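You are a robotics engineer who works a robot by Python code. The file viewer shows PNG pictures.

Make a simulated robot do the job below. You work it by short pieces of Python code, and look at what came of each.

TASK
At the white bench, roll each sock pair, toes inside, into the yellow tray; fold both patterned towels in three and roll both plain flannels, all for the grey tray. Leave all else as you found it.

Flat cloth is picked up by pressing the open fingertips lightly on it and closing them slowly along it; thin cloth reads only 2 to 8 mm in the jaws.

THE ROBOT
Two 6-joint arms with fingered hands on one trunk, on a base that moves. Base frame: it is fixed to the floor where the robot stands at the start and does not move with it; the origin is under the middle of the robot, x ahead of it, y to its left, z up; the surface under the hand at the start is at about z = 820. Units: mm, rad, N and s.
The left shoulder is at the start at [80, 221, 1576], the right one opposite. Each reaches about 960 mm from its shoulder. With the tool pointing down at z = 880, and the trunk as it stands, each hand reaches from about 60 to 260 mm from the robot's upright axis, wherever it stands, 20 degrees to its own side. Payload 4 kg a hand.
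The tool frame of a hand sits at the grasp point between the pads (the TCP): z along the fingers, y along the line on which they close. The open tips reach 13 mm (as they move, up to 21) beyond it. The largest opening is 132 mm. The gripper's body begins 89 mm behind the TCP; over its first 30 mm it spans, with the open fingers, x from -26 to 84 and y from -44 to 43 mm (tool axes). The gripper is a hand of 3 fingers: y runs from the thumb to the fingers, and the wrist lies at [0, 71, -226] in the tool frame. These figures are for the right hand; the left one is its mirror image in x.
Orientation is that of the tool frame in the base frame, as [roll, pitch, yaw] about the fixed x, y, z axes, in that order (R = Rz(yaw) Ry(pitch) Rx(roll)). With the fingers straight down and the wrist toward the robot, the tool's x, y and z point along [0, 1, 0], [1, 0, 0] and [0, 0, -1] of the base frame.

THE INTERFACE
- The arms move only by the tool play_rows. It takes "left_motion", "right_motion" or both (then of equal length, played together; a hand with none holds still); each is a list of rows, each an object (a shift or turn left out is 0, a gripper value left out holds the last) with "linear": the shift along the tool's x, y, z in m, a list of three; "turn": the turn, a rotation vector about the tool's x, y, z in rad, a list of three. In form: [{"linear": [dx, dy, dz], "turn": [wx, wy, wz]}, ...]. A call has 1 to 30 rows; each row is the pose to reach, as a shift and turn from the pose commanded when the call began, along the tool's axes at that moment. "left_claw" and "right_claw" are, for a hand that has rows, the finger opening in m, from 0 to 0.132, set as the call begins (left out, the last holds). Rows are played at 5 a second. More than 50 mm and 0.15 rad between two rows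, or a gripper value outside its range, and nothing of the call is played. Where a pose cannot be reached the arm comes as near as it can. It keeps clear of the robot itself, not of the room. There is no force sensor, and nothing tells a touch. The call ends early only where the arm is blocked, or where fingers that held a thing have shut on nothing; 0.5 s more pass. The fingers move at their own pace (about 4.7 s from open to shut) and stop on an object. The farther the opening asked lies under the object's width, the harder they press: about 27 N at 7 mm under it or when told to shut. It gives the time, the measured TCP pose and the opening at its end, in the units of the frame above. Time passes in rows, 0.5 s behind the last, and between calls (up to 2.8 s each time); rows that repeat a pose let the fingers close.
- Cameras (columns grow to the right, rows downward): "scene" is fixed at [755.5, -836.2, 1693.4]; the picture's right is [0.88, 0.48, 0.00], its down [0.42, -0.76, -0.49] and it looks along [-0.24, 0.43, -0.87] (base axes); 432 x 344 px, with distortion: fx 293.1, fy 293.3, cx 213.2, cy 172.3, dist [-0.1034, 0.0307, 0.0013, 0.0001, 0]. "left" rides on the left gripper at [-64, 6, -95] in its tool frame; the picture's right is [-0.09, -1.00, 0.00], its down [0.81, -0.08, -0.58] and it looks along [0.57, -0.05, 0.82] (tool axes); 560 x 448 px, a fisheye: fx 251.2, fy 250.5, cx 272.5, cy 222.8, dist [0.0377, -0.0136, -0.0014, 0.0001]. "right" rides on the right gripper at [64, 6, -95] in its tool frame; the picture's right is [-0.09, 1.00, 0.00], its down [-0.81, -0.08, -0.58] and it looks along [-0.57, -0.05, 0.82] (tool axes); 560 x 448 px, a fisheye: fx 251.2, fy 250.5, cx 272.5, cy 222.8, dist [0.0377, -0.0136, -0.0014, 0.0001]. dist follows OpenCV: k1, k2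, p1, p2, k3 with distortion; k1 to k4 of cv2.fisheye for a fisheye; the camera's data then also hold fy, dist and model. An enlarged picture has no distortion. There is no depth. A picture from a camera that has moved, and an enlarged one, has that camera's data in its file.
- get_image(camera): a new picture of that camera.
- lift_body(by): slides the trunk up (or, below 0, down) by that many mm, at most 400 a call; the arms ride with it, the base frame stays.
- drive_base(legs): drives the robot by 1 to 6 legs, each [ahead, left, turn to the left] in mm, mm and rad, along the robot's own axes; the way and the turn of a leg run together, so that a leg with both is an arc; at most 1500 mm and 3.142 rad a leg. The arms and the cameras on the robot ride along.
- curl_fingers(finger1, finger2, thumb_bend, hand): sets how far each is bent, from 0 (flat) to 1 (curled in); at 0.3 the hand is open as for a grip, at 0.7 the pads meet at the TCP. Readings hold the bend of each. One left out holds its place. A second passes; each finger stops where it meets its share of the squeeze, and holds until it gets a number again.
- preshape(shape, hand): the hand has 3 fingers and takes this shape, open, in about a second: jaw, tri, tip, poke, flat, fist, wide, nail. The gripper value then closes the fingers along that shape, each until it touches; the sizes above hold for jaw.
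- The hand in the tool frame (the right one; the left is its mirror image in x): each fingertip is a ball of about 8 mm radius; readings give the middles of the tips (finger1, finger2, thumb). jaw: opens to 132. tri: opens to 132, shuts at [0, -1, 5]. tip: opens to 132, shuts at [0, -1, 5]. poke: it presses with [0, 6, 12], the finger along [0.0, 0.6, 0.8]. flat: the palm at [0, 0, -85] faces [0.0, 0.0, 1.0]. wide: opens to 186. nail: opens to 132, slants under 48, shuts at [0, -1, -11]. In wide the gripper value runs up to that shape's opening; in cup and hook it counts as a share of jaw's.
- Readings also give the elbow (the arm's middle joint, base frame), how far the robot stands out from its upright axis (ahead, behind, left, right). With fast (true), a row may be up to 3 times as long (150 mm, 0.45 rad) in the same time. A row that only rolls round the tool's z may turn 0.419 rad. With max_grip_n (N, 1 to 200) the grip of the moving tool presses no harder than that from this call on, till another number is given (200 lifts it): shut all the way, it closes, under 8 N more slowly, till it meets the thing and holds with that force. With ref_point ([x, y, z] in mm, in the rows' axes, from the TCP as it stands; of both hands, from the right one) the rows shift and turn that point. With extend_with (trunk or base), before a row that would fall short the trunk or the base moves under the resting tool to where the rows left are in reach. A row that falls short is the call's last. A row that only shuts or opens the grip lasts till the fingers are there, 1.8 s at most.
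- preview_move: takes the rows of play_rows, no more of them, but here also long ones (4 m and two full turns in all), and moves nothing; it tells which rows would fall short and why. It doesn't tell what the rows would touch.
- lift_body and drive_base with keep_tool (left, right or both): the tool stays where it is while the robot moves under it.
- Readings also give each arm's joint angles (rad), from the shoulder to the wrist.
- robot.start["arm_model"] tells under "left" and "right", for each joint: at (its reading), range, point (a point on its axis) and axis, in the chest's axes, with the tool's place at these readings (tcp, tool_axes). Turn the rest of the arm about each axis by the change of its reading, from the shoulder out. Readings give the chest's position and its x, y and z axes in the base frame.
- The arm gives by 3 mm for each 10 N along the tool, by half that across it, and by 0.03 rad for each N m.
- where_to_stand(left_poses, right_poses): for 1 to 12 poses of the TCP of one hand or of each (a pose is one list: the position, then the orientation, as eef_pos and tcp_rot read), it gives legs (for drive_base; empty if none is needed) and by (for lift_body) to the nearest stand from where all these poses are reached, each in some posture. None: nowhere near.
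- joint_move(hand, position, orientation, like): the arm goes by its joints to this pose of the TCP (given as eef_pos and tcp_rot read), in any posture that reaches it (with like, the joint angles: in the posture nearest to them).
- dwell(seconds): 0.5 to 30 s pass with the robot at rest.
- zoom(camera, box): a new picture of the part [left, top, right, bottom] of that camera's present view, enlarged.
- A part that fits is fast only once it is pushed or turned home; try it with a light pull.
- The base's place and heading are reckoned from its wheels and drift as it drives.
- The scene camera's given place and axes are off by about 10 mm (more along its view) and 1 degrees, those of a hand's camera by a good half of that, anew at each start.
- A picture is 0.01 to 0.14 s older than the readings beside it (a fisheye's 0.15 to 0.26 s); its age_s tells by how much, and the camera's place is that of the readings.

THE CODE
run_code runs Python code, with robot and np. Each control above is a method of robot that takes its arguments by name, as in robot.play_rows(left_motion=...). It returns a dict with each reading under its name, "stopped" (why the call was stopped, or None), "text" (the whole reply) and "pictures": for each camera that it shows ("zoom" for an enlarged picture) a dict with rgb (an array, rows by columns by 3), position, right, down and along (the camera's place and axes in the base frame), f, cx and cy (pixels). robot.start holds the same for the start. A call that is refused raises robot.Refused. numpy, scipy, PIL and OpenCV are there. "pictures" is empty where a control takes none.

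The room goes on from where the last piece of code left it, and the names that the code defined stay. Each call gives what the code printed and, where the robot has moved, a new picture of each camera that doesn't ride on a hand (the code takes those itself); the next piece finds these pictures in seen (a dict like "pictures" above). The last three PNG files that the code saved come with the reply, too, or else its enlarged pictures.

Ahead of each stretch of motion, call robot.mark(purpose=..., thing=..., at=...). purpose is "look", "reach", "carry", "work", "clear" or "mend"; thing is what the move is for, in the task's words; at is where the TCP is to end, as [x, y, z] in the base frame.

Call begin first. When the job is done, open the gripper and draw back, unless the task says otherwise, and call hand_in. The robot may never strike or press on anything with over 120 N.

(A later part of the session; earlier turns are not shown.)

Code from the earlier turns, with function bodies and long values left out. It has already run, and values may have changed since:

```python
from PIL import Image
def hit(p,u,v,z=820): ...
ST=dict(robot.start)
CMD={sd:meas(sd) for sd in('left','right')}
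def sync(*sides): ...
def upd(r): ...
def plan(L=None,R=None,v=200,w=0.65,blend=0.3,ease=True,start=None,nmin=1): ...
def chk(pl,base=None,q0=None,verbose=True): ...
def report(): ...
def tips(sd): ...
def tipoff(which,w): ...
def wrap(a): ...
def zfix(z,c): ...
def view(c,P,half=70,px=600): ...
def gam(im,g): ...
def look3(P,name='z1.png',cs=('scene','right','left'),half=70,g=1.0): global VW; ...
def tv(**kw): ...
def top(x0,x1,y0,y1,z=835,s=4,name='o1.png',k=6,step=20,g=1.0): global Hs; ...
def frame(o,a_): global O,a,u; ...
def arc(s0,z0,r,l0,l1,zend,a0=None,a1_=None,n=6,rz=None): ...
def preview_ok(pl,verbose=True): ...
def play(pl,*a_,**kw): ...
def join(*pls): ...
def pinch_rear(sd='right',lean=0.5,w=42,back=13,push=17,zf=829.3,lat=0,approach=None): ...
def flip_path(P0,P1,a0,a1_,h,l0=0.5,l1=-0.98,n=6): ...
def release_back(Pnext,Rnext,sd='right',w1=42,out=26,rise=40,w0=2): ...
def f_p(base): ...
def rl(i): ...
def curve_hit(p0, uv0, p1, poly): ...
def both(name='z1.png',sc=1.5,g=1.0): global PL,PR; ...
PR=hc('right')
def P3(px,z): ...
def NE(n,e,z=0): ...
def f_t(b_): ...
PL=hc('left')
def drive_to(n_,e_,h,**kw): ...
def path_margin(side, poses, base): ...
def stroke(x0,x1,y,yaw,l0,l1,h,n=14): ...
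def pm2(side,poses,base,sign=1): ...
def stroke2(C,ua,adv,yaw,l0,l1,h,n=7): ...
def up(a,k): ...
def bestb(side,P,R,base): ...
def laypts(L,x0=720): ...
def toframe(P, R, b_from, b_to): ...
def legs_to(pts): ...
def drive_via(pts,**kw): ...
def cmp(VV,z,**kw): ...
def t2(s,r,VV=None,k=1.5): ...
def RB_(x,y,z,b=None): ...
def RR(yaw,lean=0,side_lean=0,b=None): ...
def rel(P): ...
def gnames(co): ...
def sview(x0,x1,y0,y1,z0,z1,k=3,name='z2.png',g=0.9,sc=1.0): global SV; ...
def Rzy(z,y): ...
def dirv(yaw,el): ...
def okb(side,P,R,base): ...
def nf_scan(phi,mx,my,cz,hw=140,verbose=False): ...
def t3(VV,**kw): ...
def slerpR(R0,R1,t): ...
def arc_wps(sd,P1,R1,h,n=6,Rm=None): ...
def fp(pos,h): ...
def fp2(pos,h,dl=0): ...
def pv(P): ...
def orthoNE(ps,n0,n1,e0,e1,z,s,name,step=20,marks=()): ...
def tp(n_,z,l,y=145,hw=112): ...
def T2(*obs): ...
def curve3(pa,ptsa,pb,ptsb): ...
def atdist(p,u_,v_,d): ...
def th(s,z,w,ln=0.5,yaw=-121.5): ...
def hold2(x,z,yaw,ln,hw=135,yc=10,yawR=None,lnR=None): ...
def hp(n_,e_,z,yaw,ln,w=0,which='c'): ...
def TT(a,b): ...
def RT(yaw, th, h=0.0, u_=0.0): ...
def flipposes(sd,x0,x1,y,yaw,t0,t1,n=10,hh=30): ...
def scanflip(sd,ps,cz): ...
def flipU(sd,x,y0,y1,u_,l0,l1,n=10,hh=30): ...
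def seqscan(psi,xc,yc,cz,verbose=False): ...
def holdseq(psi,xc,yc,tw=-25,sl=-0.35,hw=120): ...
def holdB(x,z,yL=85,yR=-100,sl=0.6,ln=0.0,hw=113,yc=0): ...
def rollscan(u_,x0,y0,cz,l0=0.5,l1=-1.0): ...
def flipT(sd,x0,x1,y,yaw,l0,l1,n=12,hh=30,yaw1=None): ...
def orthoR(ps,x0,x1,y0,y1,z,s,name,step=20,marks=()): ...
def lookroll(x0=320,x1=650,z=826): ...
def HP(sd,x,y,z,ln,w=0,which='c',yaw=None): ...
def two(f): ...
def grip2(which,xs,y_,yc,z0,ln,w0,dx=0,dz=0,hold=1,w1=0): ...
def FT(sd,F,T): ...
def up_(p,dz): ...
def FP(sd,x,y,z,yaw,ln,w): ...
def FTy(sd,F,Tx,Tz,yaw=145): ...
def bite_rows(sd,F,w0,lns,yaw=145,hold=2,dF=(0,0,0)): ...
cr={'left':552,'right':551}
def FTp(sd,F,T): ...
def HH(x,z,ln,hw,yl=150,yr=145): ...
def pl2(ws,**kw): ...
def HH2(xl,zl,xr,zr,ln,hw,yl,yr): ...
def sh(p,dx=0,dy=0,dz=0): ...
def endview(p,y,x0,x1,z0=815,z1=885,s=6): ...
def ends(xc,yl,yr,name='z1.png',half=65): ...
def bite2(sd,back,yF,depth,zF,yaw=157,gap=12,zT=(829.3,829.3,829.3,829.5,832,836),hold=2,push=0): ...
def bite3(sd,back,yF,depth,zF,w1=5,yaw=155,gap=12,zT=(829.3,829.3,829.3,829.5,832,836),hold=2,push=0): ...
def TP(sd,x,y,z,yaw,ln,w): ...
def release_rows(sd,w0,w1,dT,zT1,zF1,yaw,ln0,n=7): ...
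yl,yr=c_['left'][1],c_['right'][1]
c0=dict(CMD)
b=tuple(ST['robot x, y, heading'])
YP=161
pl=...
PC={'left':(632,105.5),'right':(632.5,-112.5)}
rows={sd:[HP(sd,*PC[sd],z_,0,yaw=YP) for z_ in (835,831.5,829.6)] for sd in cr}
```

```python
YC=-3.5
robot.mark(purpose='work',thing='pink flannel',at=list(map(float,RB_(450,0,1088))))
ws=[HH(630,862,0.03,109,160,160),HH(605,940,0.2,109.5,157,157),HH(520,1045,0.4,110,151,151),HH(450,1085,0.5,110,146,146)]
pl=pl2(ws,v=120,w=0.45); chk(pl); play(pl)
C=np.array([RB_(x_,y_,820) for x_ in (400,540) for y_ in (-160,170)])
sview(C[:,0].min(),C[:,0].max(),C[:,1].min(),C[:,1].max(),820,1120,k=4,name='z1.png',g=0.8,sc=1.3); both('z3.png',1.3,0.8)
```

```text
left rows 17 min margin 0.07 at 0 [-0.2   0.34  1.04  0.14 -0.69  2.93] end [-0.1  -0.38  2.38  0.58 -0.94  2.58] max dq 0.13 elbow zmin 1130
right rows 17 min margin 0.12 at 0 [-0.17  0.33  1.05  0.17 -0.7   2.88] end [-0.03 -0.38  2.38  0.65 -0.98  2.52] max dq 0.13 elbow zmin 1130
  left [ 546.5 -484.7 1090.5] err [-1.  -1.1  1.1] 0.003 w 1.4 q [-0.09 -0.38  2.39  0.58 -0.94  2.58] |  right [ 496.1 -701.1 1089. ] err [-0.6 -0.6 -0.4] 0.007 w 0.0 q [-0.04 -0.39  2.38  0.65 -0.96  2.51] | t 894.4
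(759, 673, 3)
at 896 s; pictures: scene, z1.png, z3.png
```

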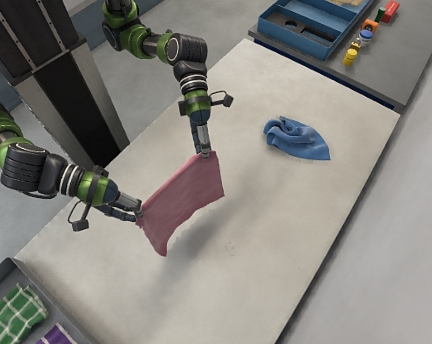

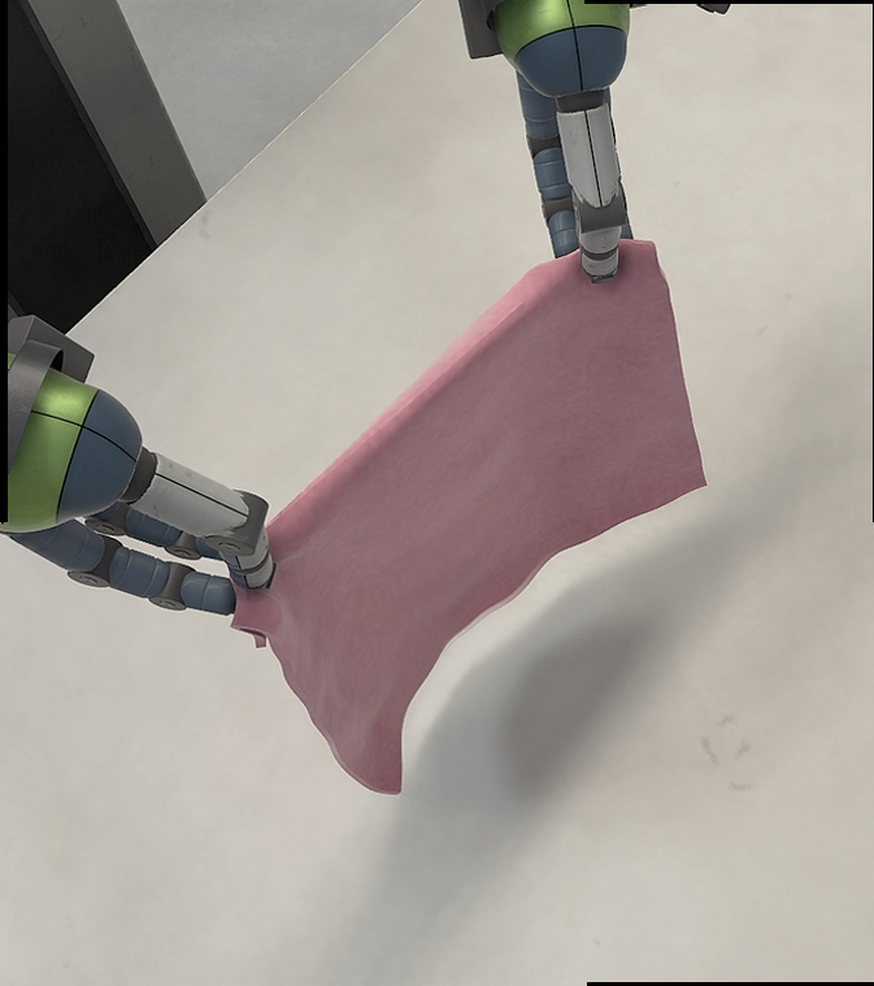

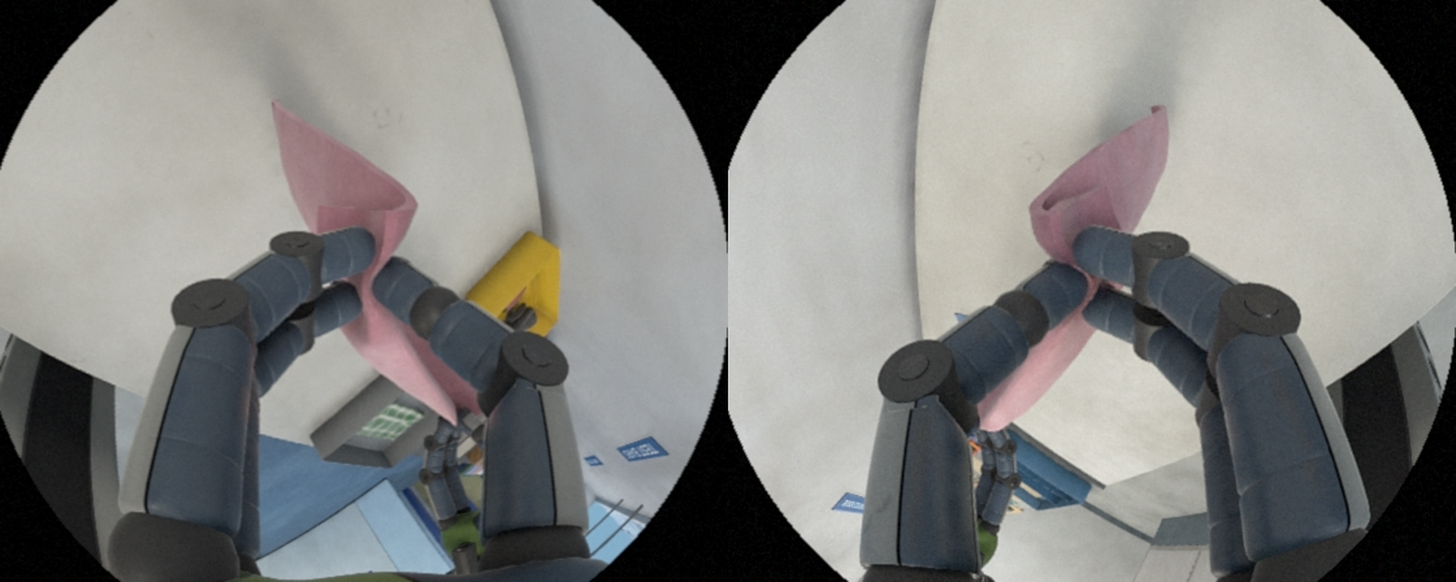

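```python
look3(RB_(455,-125,860),'z1.png',half=80,g=0.8); V1=VW
look3(RB_(455,125,860),'z2.png',half=80,g=0.8); V2=VW
```

```text
at 896 s; pictures: z1.png, z2.png
```

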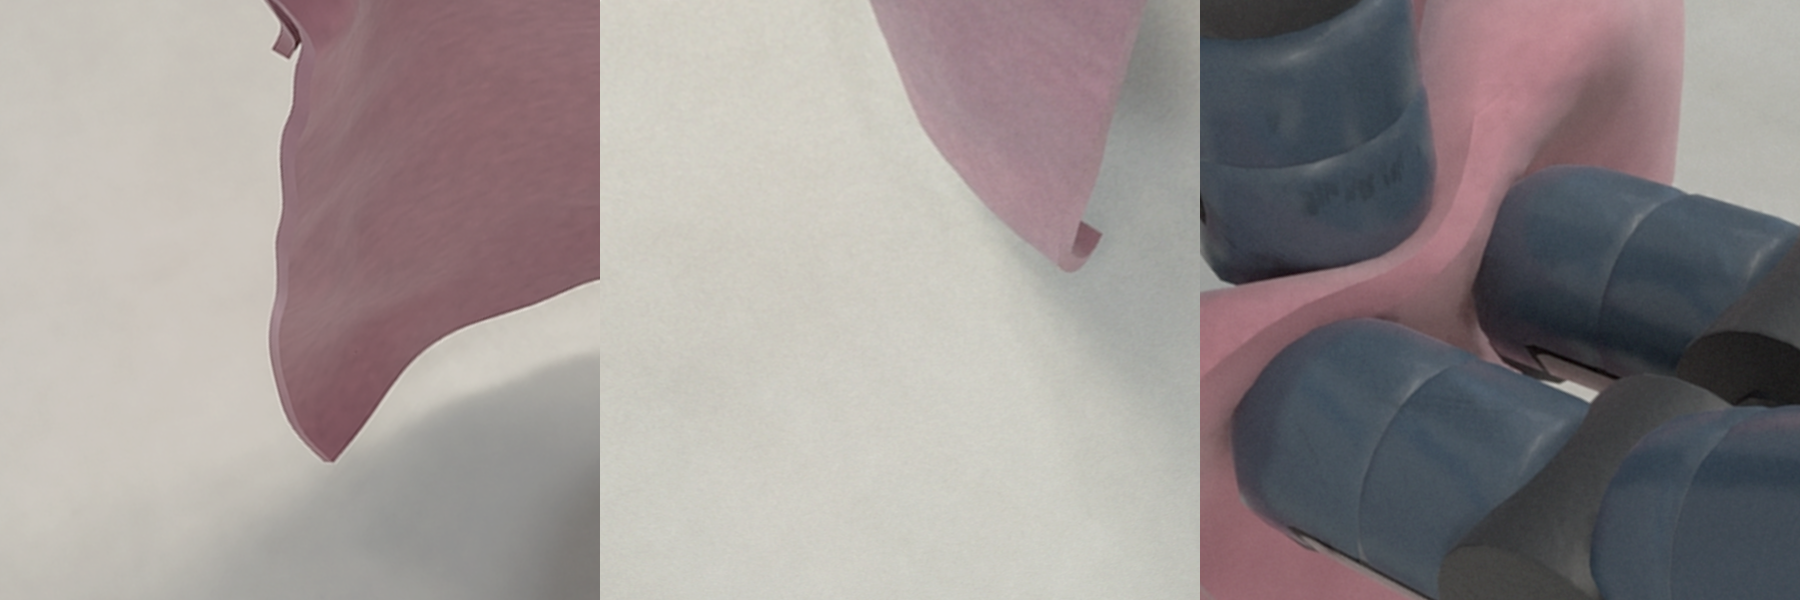

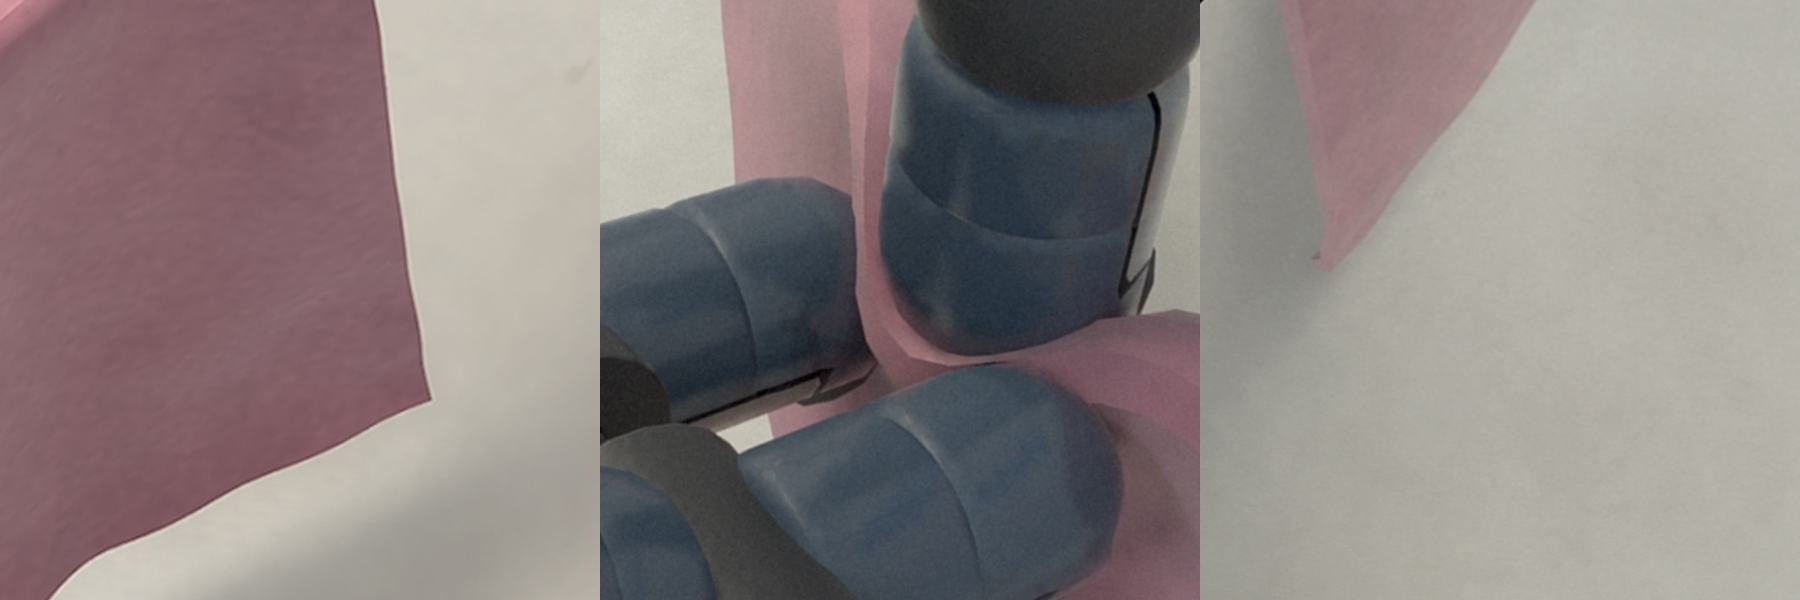

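```python
import inspect
report()
```

```text
  left [ 546.5 -484.7 1090.5] err [-1.  -1.1  1.1] 0.003 w 1.4 q [-0.09 -0.38  2.39  0.58 -0.94  2.58] |  right [ 496.1 -701.1 1089. ] err [-0.6 -0.6 -0.4] 0.007 w 0.0 q [-0.04 -0.39  2.38  0.65 -0.96  2.51] | t 894.4
at 896 s; pictures: none, as the robot has not moved
```

```python
C=np.array([RB_(x_,y_,820) for x_ in (380,760) for y_ in (-170,170)])
sview(C[:,0].min(),C[:,0].max(),C[:,1].min(),C[:,1].max(),820,1120,k=4,name='z1.png',g=0.8,sc=1.3)
both('z2.png',1.3)
Image.fromarray(up(robot.get_image(camera='scene')['pictures']['scene']['rgb'],2.5)).save('z3.png')
```

```text
(1014, 1176, 3)
at 896 s; pictures: z1.png, z2.png, z3.png
```

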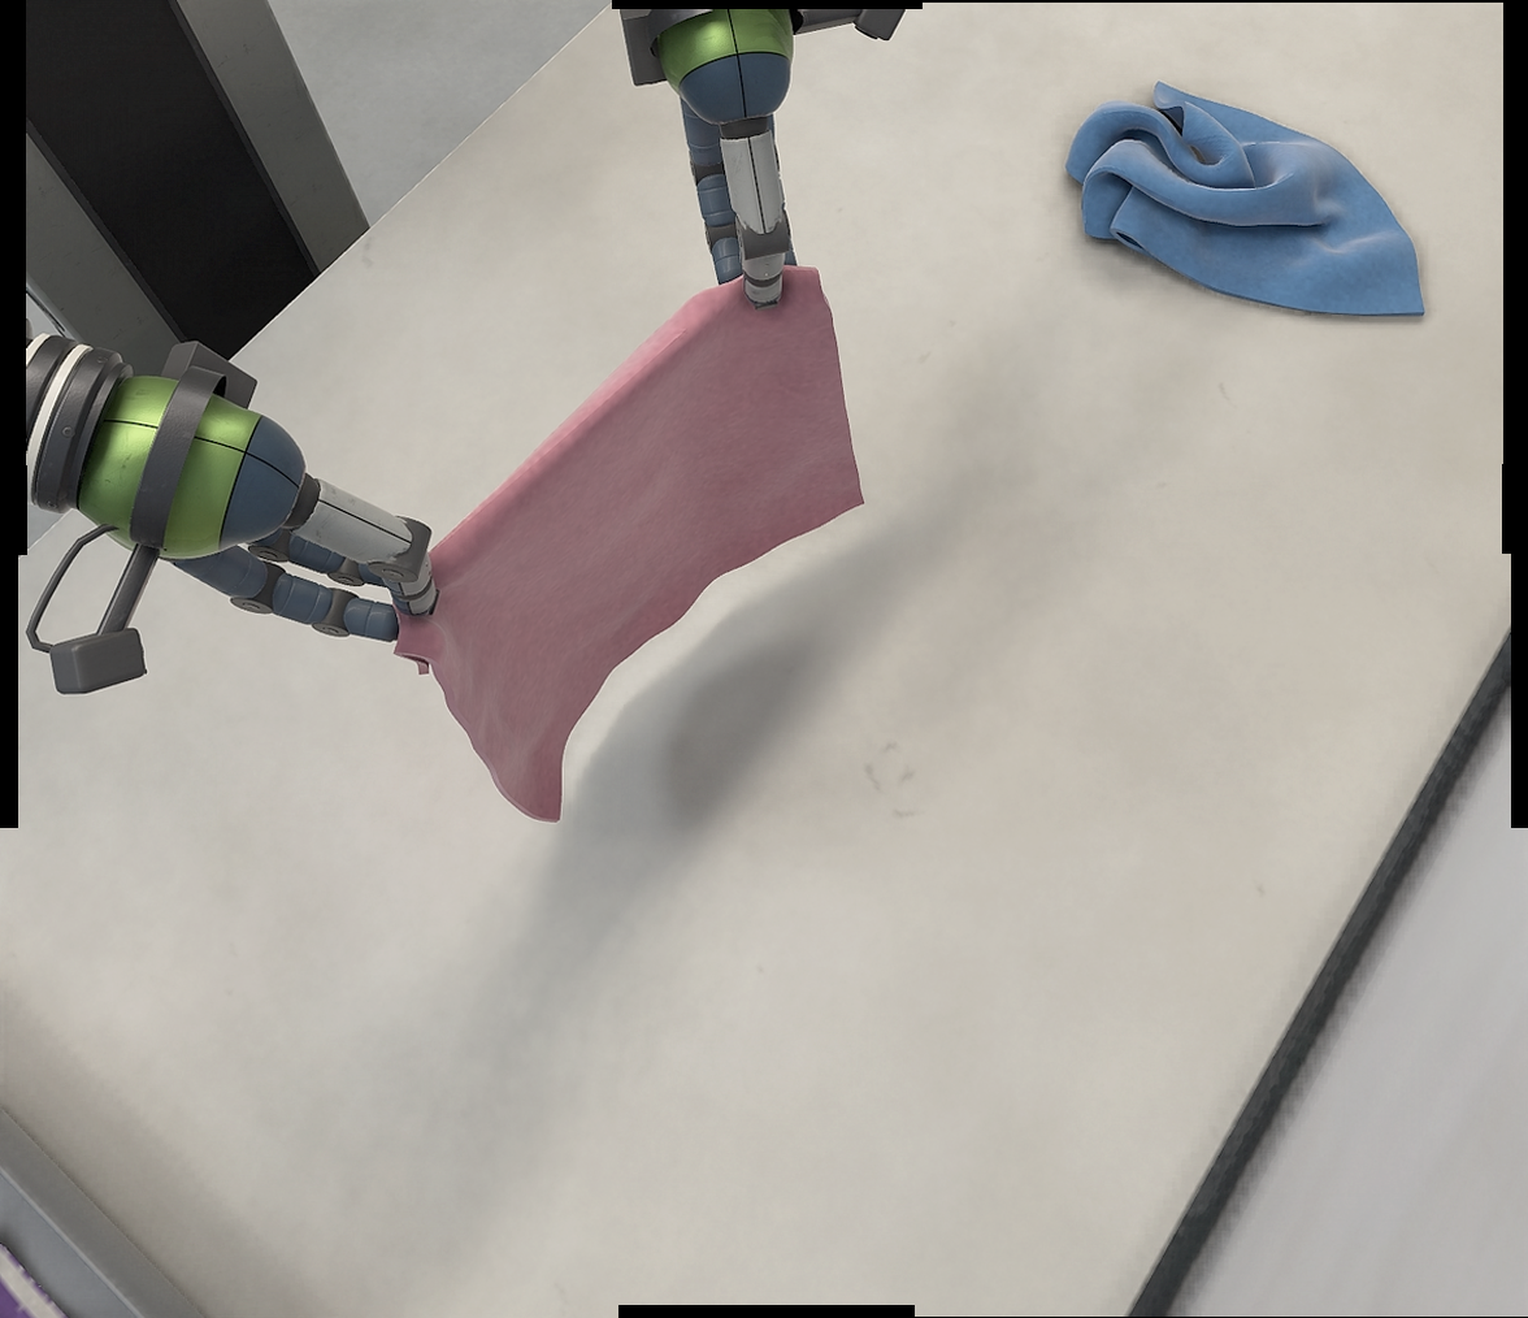

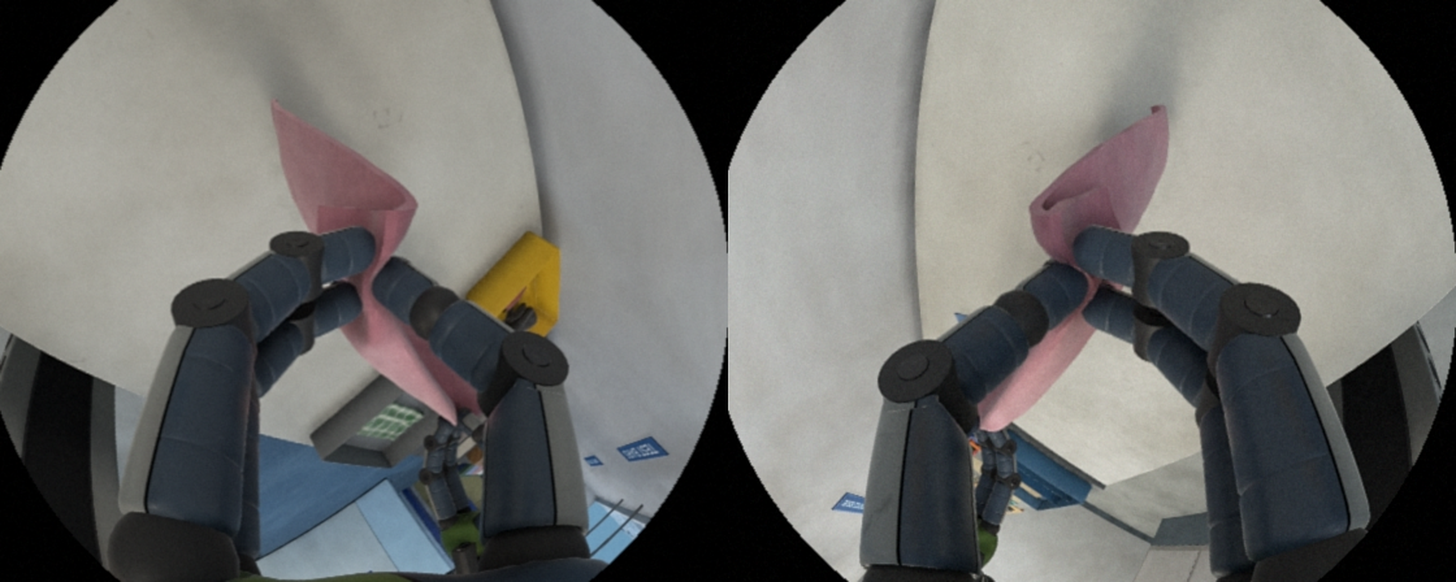

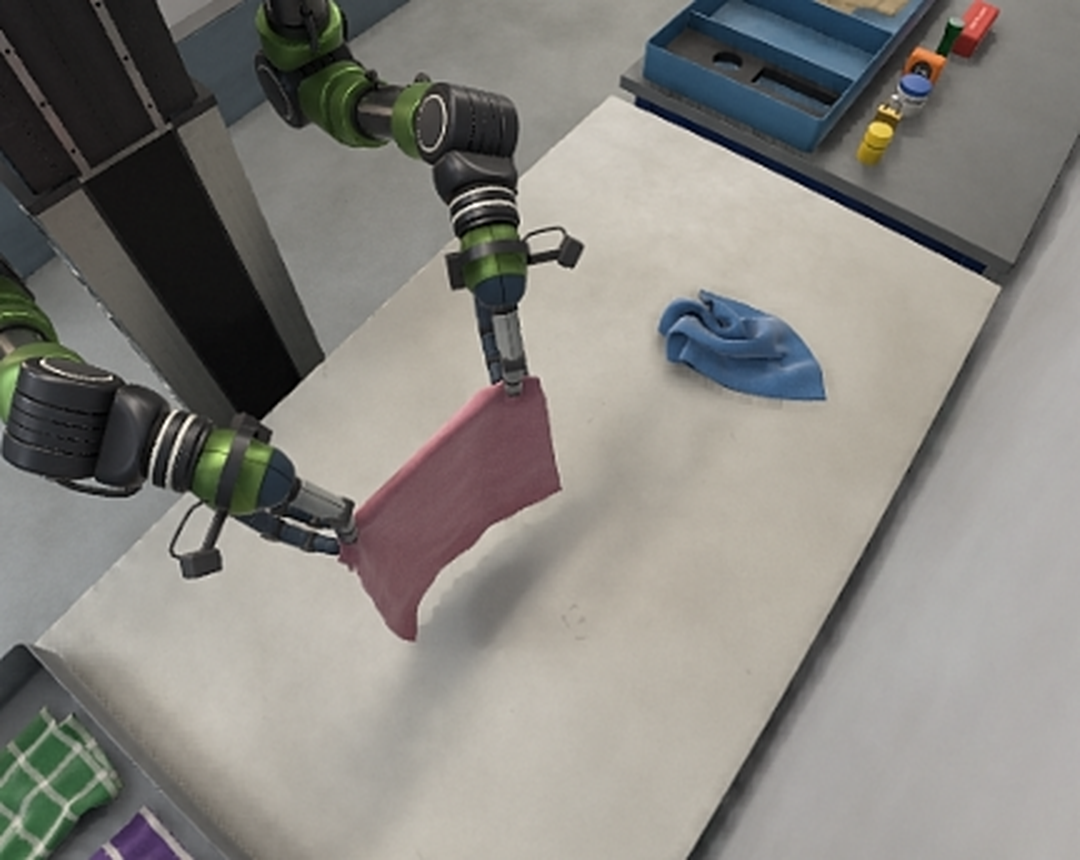

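```python
robot.mark(purpose='work',thing='pink flannel',at=[float(v) for v in RB_(700,YC,840)])
ws=[HH(462,1052,.5,110,146,146),HH(500,1028,.47,110,147,147),HH(545,985,.4,110,149,149)]
pl=pl2(ws,v=120,w=.5); chk(pl); play(pl)
C=np.array([RB_(x_,y_,820) for x_ in (380,700) for y_ in (-170,170)])
sview(C[:,0].min(),C[:,0].max(),C[:,1].min(),C[:,1].max(),820,1020,k=4,name='z1.png',g=0.8,sc=1.1)
both('z2.png',1.3)
```

```text
left rows 9 min margin 0.20 at 0 [-0.09 -0.37  2.36  0.59 -0.93  2.57] end [-0.12 -0.13  1.92  0.53 -0.81  2.55] max dq 0.07 elbow zmin 1130
right rows 9 min margin 0.20 at 0 [-0.03 -0.37  2.37  0.65 -0.97  2.51] end [-0.07 -0.13  1.93  0.58 -0.84  2.5 ] max dq 0.07 elbow zmin 1130
  left [ 639.6 -506.2  990.5] err [-0.6 -0.5  0.9] 0.004 w 1.4 q [-0.11 -0.14  1.94  0.52 -0.82  2.56] |  right [ 589.5 -722.   990.3] err [-0.1 -0.1  0.7] 0.007 w 0.0 q [-0.08 -0.14  1.94  0.58 -0.83  2.5 ] | t 898.5
(881, 923, 3)
at 899 s; pictures: scene, z1.png, z2.png
```

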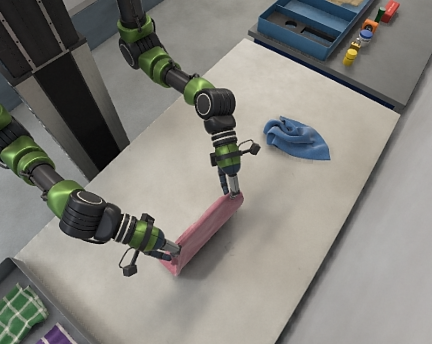

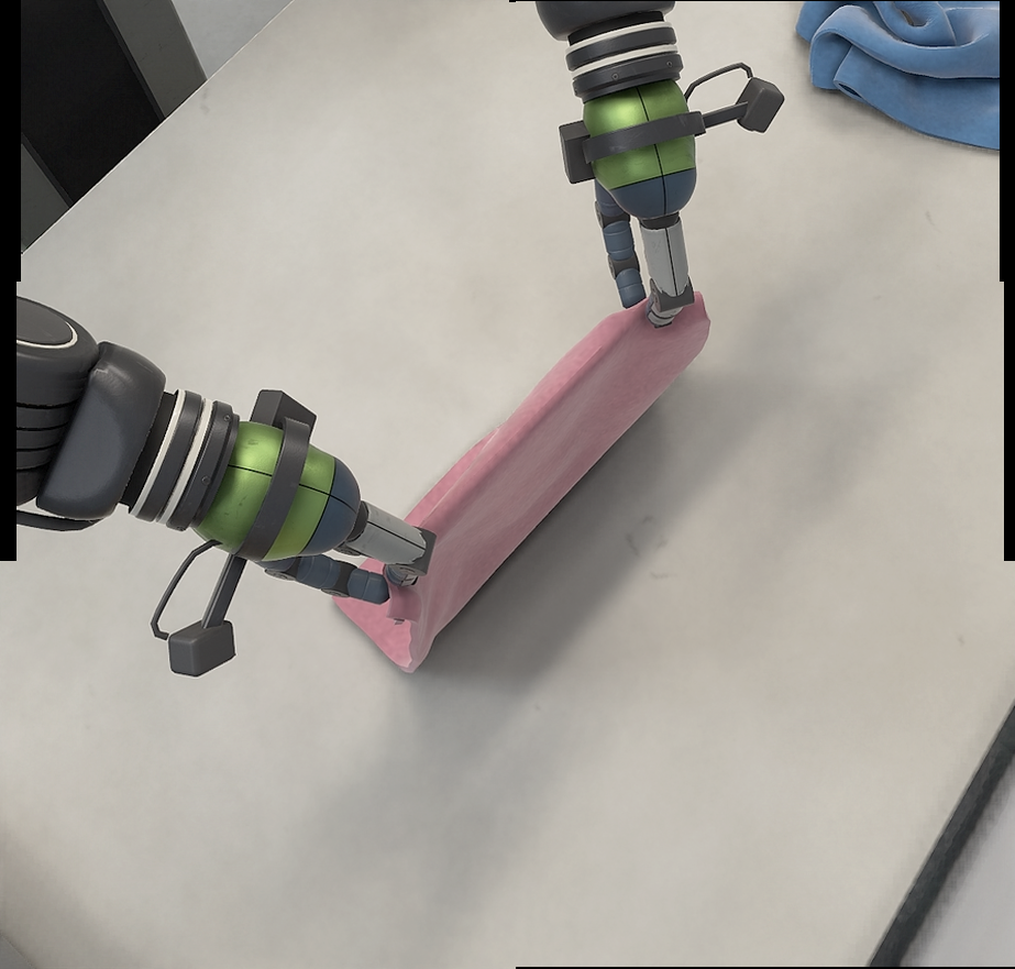

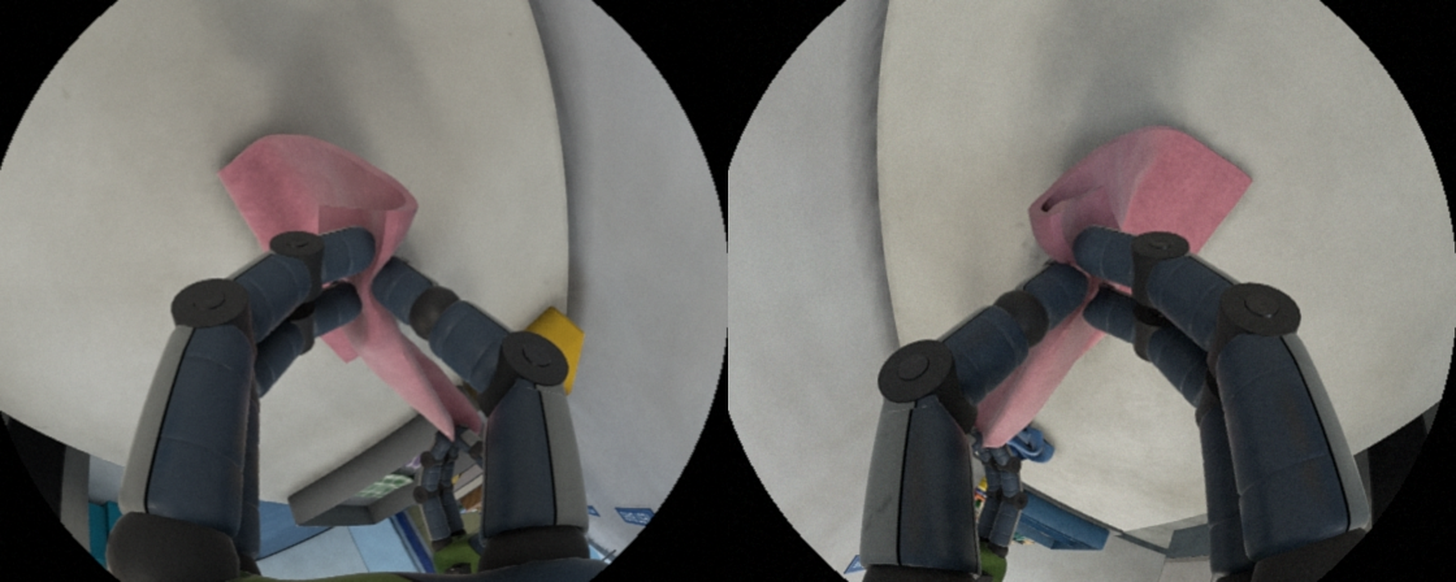

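```python
print(rel(hit(PL,220/1.3,174/1.3,823)), rel(hit(PR,1251/1.3-560,181/1.3,823)))
print(rel(CMD['left'][0]),rel(CMD['right'][0]))
```

```text
[507.5508536 125.3062402 823.       ] [ 487.76667168 -138.82479369  823.        ]
[543.42838329 107.52562412 989.60530497] [ 543.42838329 -114.48002861  989.60530497]
at 899 s; pictures: none, as the robot has not moved
```

```python
ws=[HH(605,925,.25,110,153,153),HH(668,875,.15,110,157,157),HH(714,841,.1,110,158,158)]
pl=pl2(ws,v=120,w=.5); chk(pl); print(preview_ok(pl)); play(pl)
lookroll(470,780,826)
```

```text
left rows 12 min margin 0.27 at 7 [-0.16  0.31  1.18  0.31 -0.67  2.73] end [-0.15  0.6   0.61  0.39 -0.45  2.63] max dq 0.19 elbow zmin 1130
right rows 12 min margin 0.32 at 7 [-0.13  0.3   1.19  0.34 -0.69  2.68] end [-0.12  0.59  0.63  0.41 -0.47  2.58] max dq 0.19 elbow zmin 1130
True
  left [ 805.8 -545.7  847.3] err [ 0.1 -0.4  1.3] 0.004 w 1.2 q [-0.15  0.56  0.68  0.37 -0.49  2.65] |  right [ 756.4 -759.9  846.7] err [ 1.  -0.   0.7] 0.008 w 0.0 q [-0.13  0.56  0.69  0.4  -0.49  2.6 ] | t 902.1
(724, 781, 3)
at 902 s; pictures: scene, z1.png, z3.png, z2.png
```

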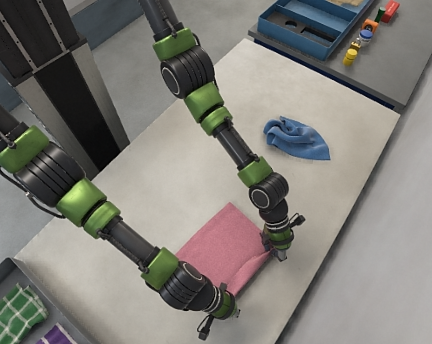

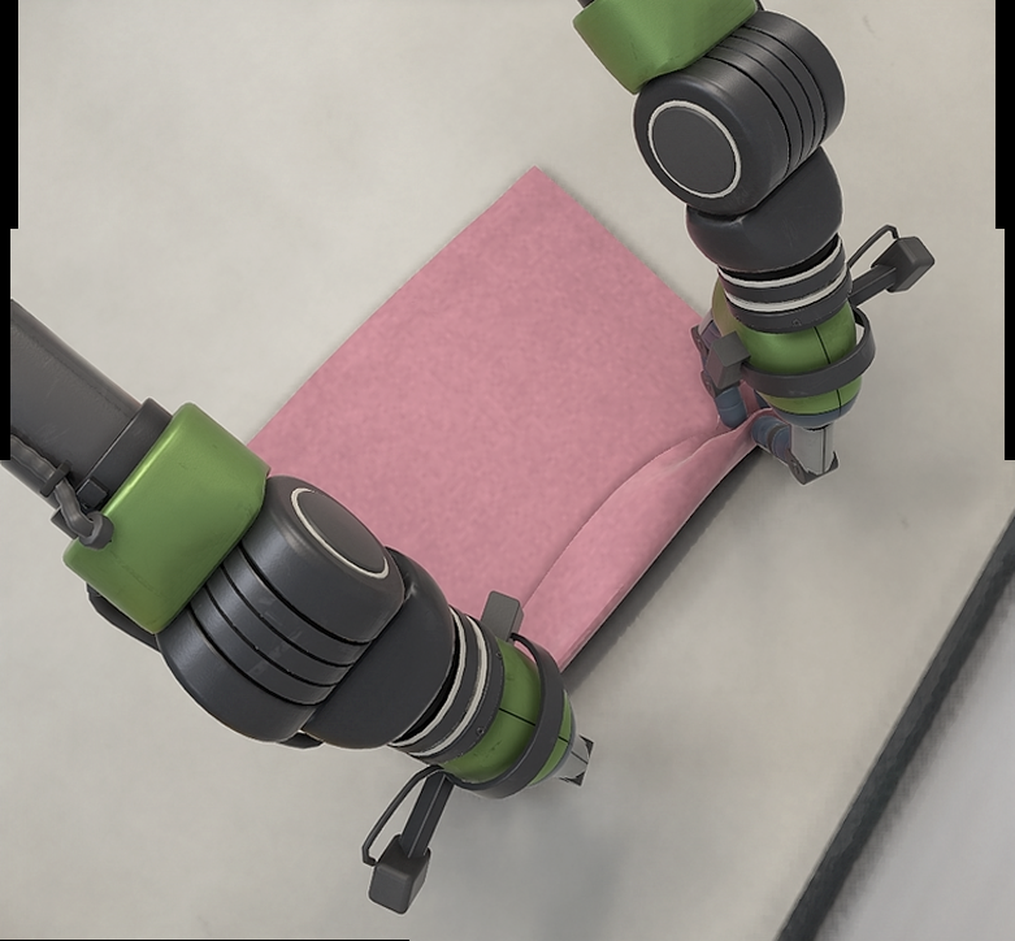

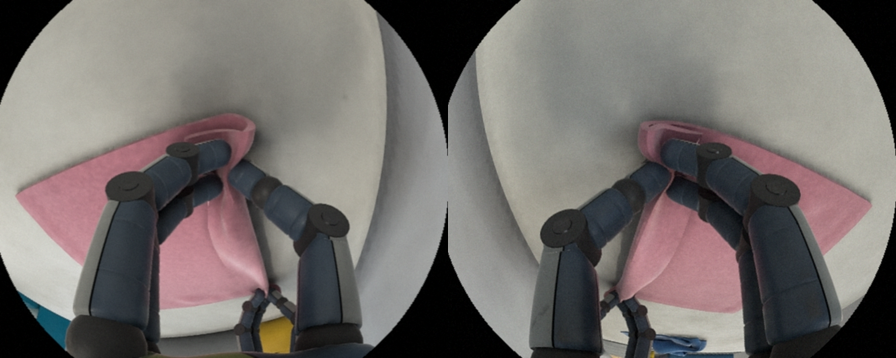

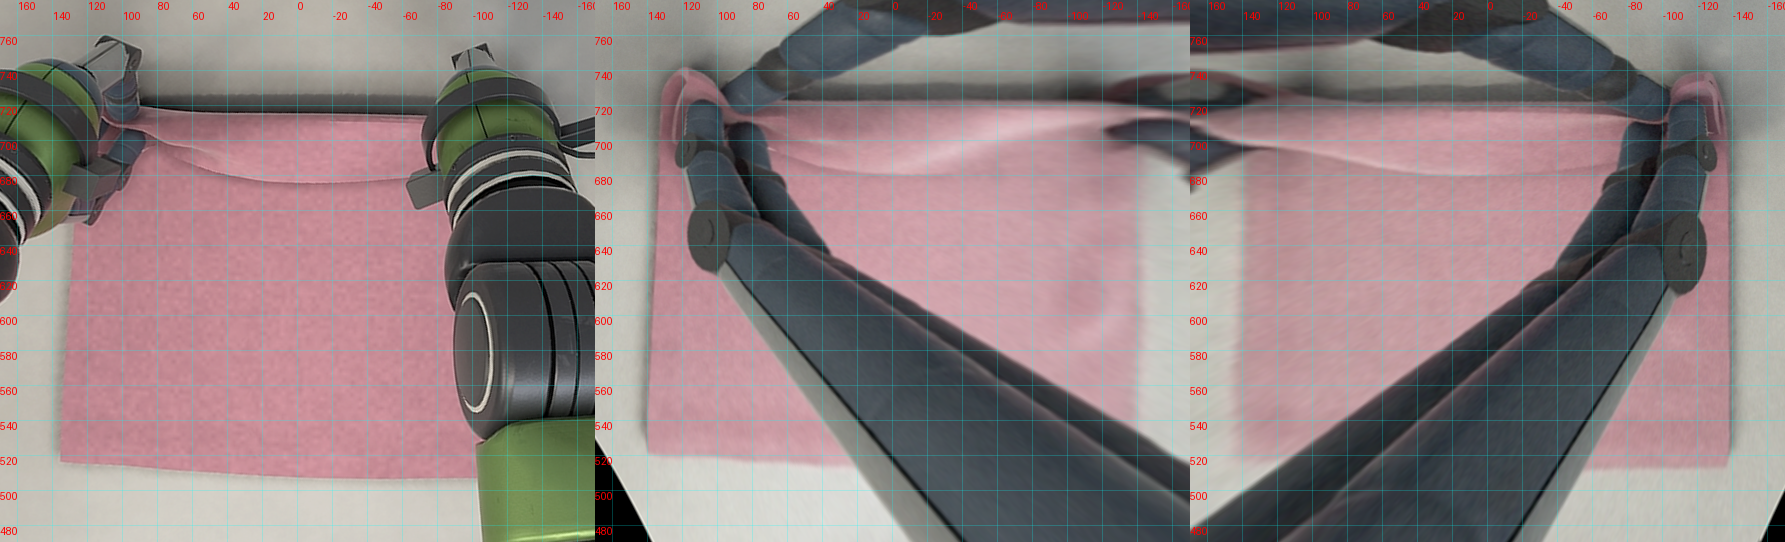

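```python
robot.mark(purpose='work',thing='pink flannel',at=[float(v) for v in RB_(653,YC,848)])
ws=[HH(707,851,.35,110,158,158),HH(689,857,.62,110,158,158),HH(667,854,.85,110,156,156),HH(653,848,.92,110,155,155)]
pl=pl2(ws,v=55,w=.45); chk(pl); print(preview_ok(pl)); play(pl)
lookroll(490,760,830); ends(670,135,-140,'z3.png')
```

```text
left rows 13 min margin 0.33 at 12 [-0.06  0.14  0.89  2.53 -0.69  0.51] end [-0.06  0.14  0.89  2.53 -0.69  0.51] max dq 0.41 elbow zmin 1141
right rows 13 min margin 0.39 at 12 [-0.02  0.14  0.89  2.47 -0.71  0.56] end [-0.02  0.14  0.89  2.47 -0.71  0.56] max dq 0.37 elbow zmin 1141
True
  left [ 743.  -529.3  851.6] err [-0.6 -0.1  0.6] 0.006 w 1.2 q [-0.06  0.13  0.91  2.52 -0.68  0.52] |  right [ 692.8 -746.7  851.3] err [ 0.2 -0.   0.3] 0.007 w 0.0 q [-0.03  0.14  0.89  2.49 -0.72  0.55] | t 905.4
(711, 730, 3)
at 905 s; pictures: scene, z1.png, z2.png, z3.png
```

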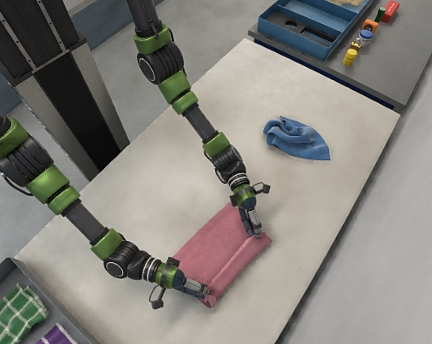

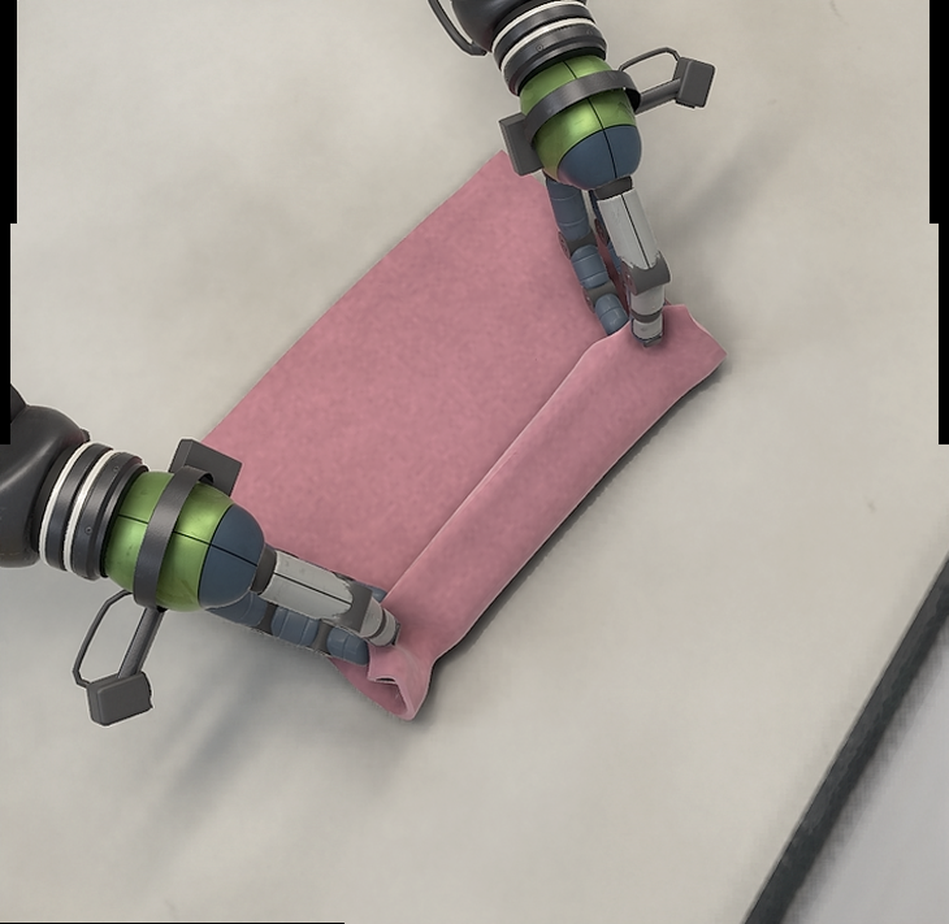

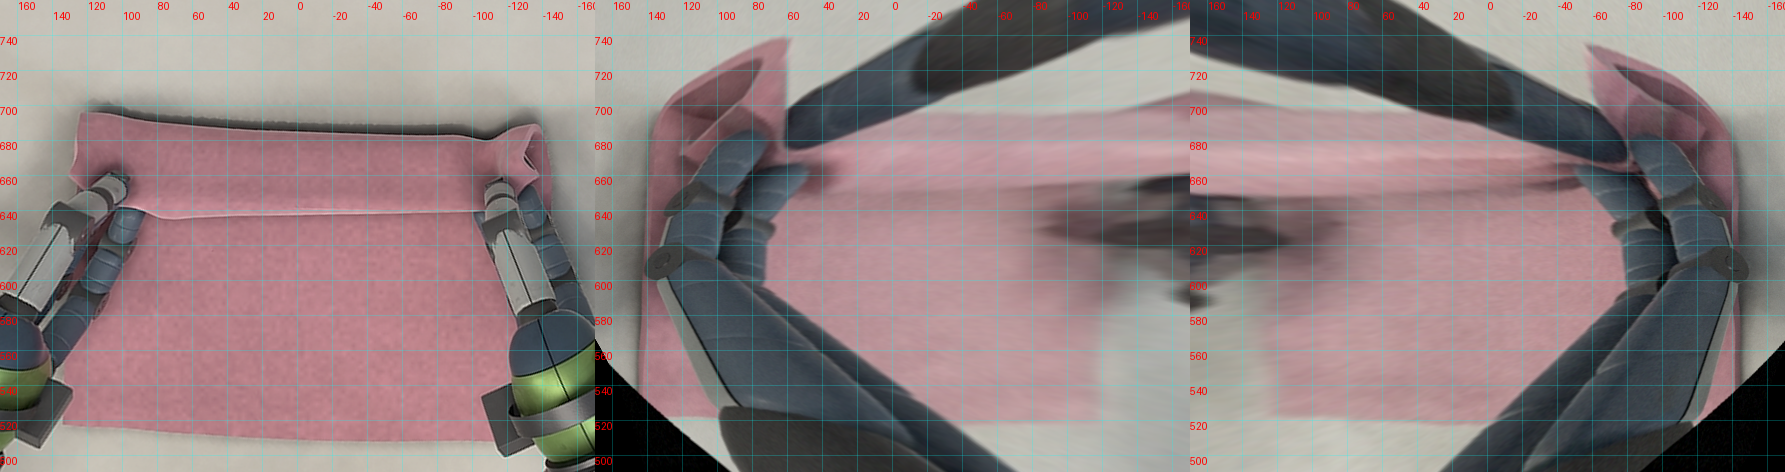

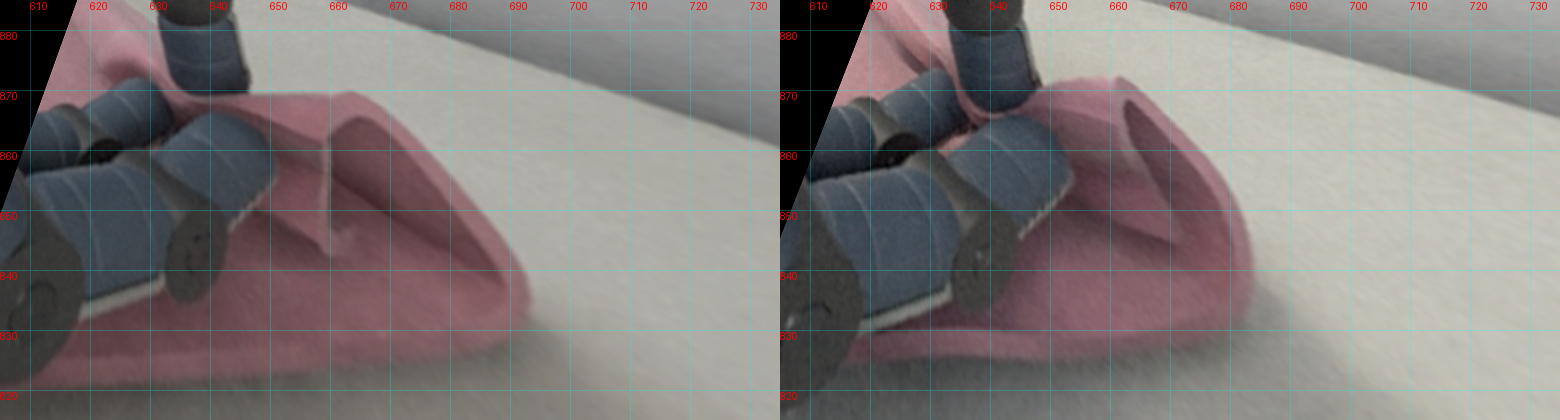

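```python
robot.mark(purpose='work',thing='pink flannel',at=[float(v) for v in RB_(635,YC,842)])
for sd in ('left','right'):
    P,R_=CMD[sd]; print(rel(P+R_@tipoff('t',1)).round(1),rel(P+R_@tipoff('f',1)).round(1))
rr={sd:[CMD[sd]]+release_rows(sd,1,36,-4,846,835,155,0.92,7) for sd in('left','right')}
chk(rr); print(preview_ok(rr))
play(rr,lc=36,rc=36)
lookroll(490,760,830); both('z3.png',1.3)
```

```text
[657.6 104.4 855.5] [648.3 108.7 841.2]
[ 657.6 -111.4  855.5] [ 648.3 -115.7  841.2]
left 1 6 0.8 854.1 838.0 | left 2 11 0.7 852.8 835.0 | left 3 16 0.57 852.5 835.0 | left 4 21 0.43 850.7 835.0 | left 5 26 0.33 848.7 835.0 | left 6 31 0.26 847.4 835.0 | left 7 36 0.21 846.0 835.0 | 
right 1 6 0.8 854.1 838.0 | right 2 11 0.7 852.8 835.0 | right 3 16 0.57 852.5 835.0 | right 4 21 0.43 850.7 835.0 | right 5 26 0.33 848.7 835.0 | right 6 31 0.26 847.4 835.0 | right 7 36 0.21 846.0 835.0 | 
left rows 8 min margin 0.33 at 0 [-0.06  0.14  0.88  2.53 -0.69  0.51] end [-0.13  0.2   1.19  0.46 -0.56  2.56] max dq 0.57 elbow zmin 1138
right rows 8 min margin 0.39 at 0 [-0.02  0.14  0.88  2.48 -0.71  0.56] end [-0.1   0.2   1.2   0.5  -0.57  2.5 ] max dq 0.52 elbow zmin 1138
True
  left [ 725.8 -517.9  844.9] err [ 0.1 -0.6  0.1] 0.003 w 36.5 q [-0.13  0.2   1.21  0.46 -0.56  2.56] |  right [ 672.3 -750.   845.2] err [ 1.  -0.6  0.4] 0.008 w 37.0 q [-0.11  0.19  1.21  0.49 -0.57  2.51] | t 909.0
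(711, 730, 3)
at 909 s; pictures: scene, z1.png, z2.png, z3.png
```

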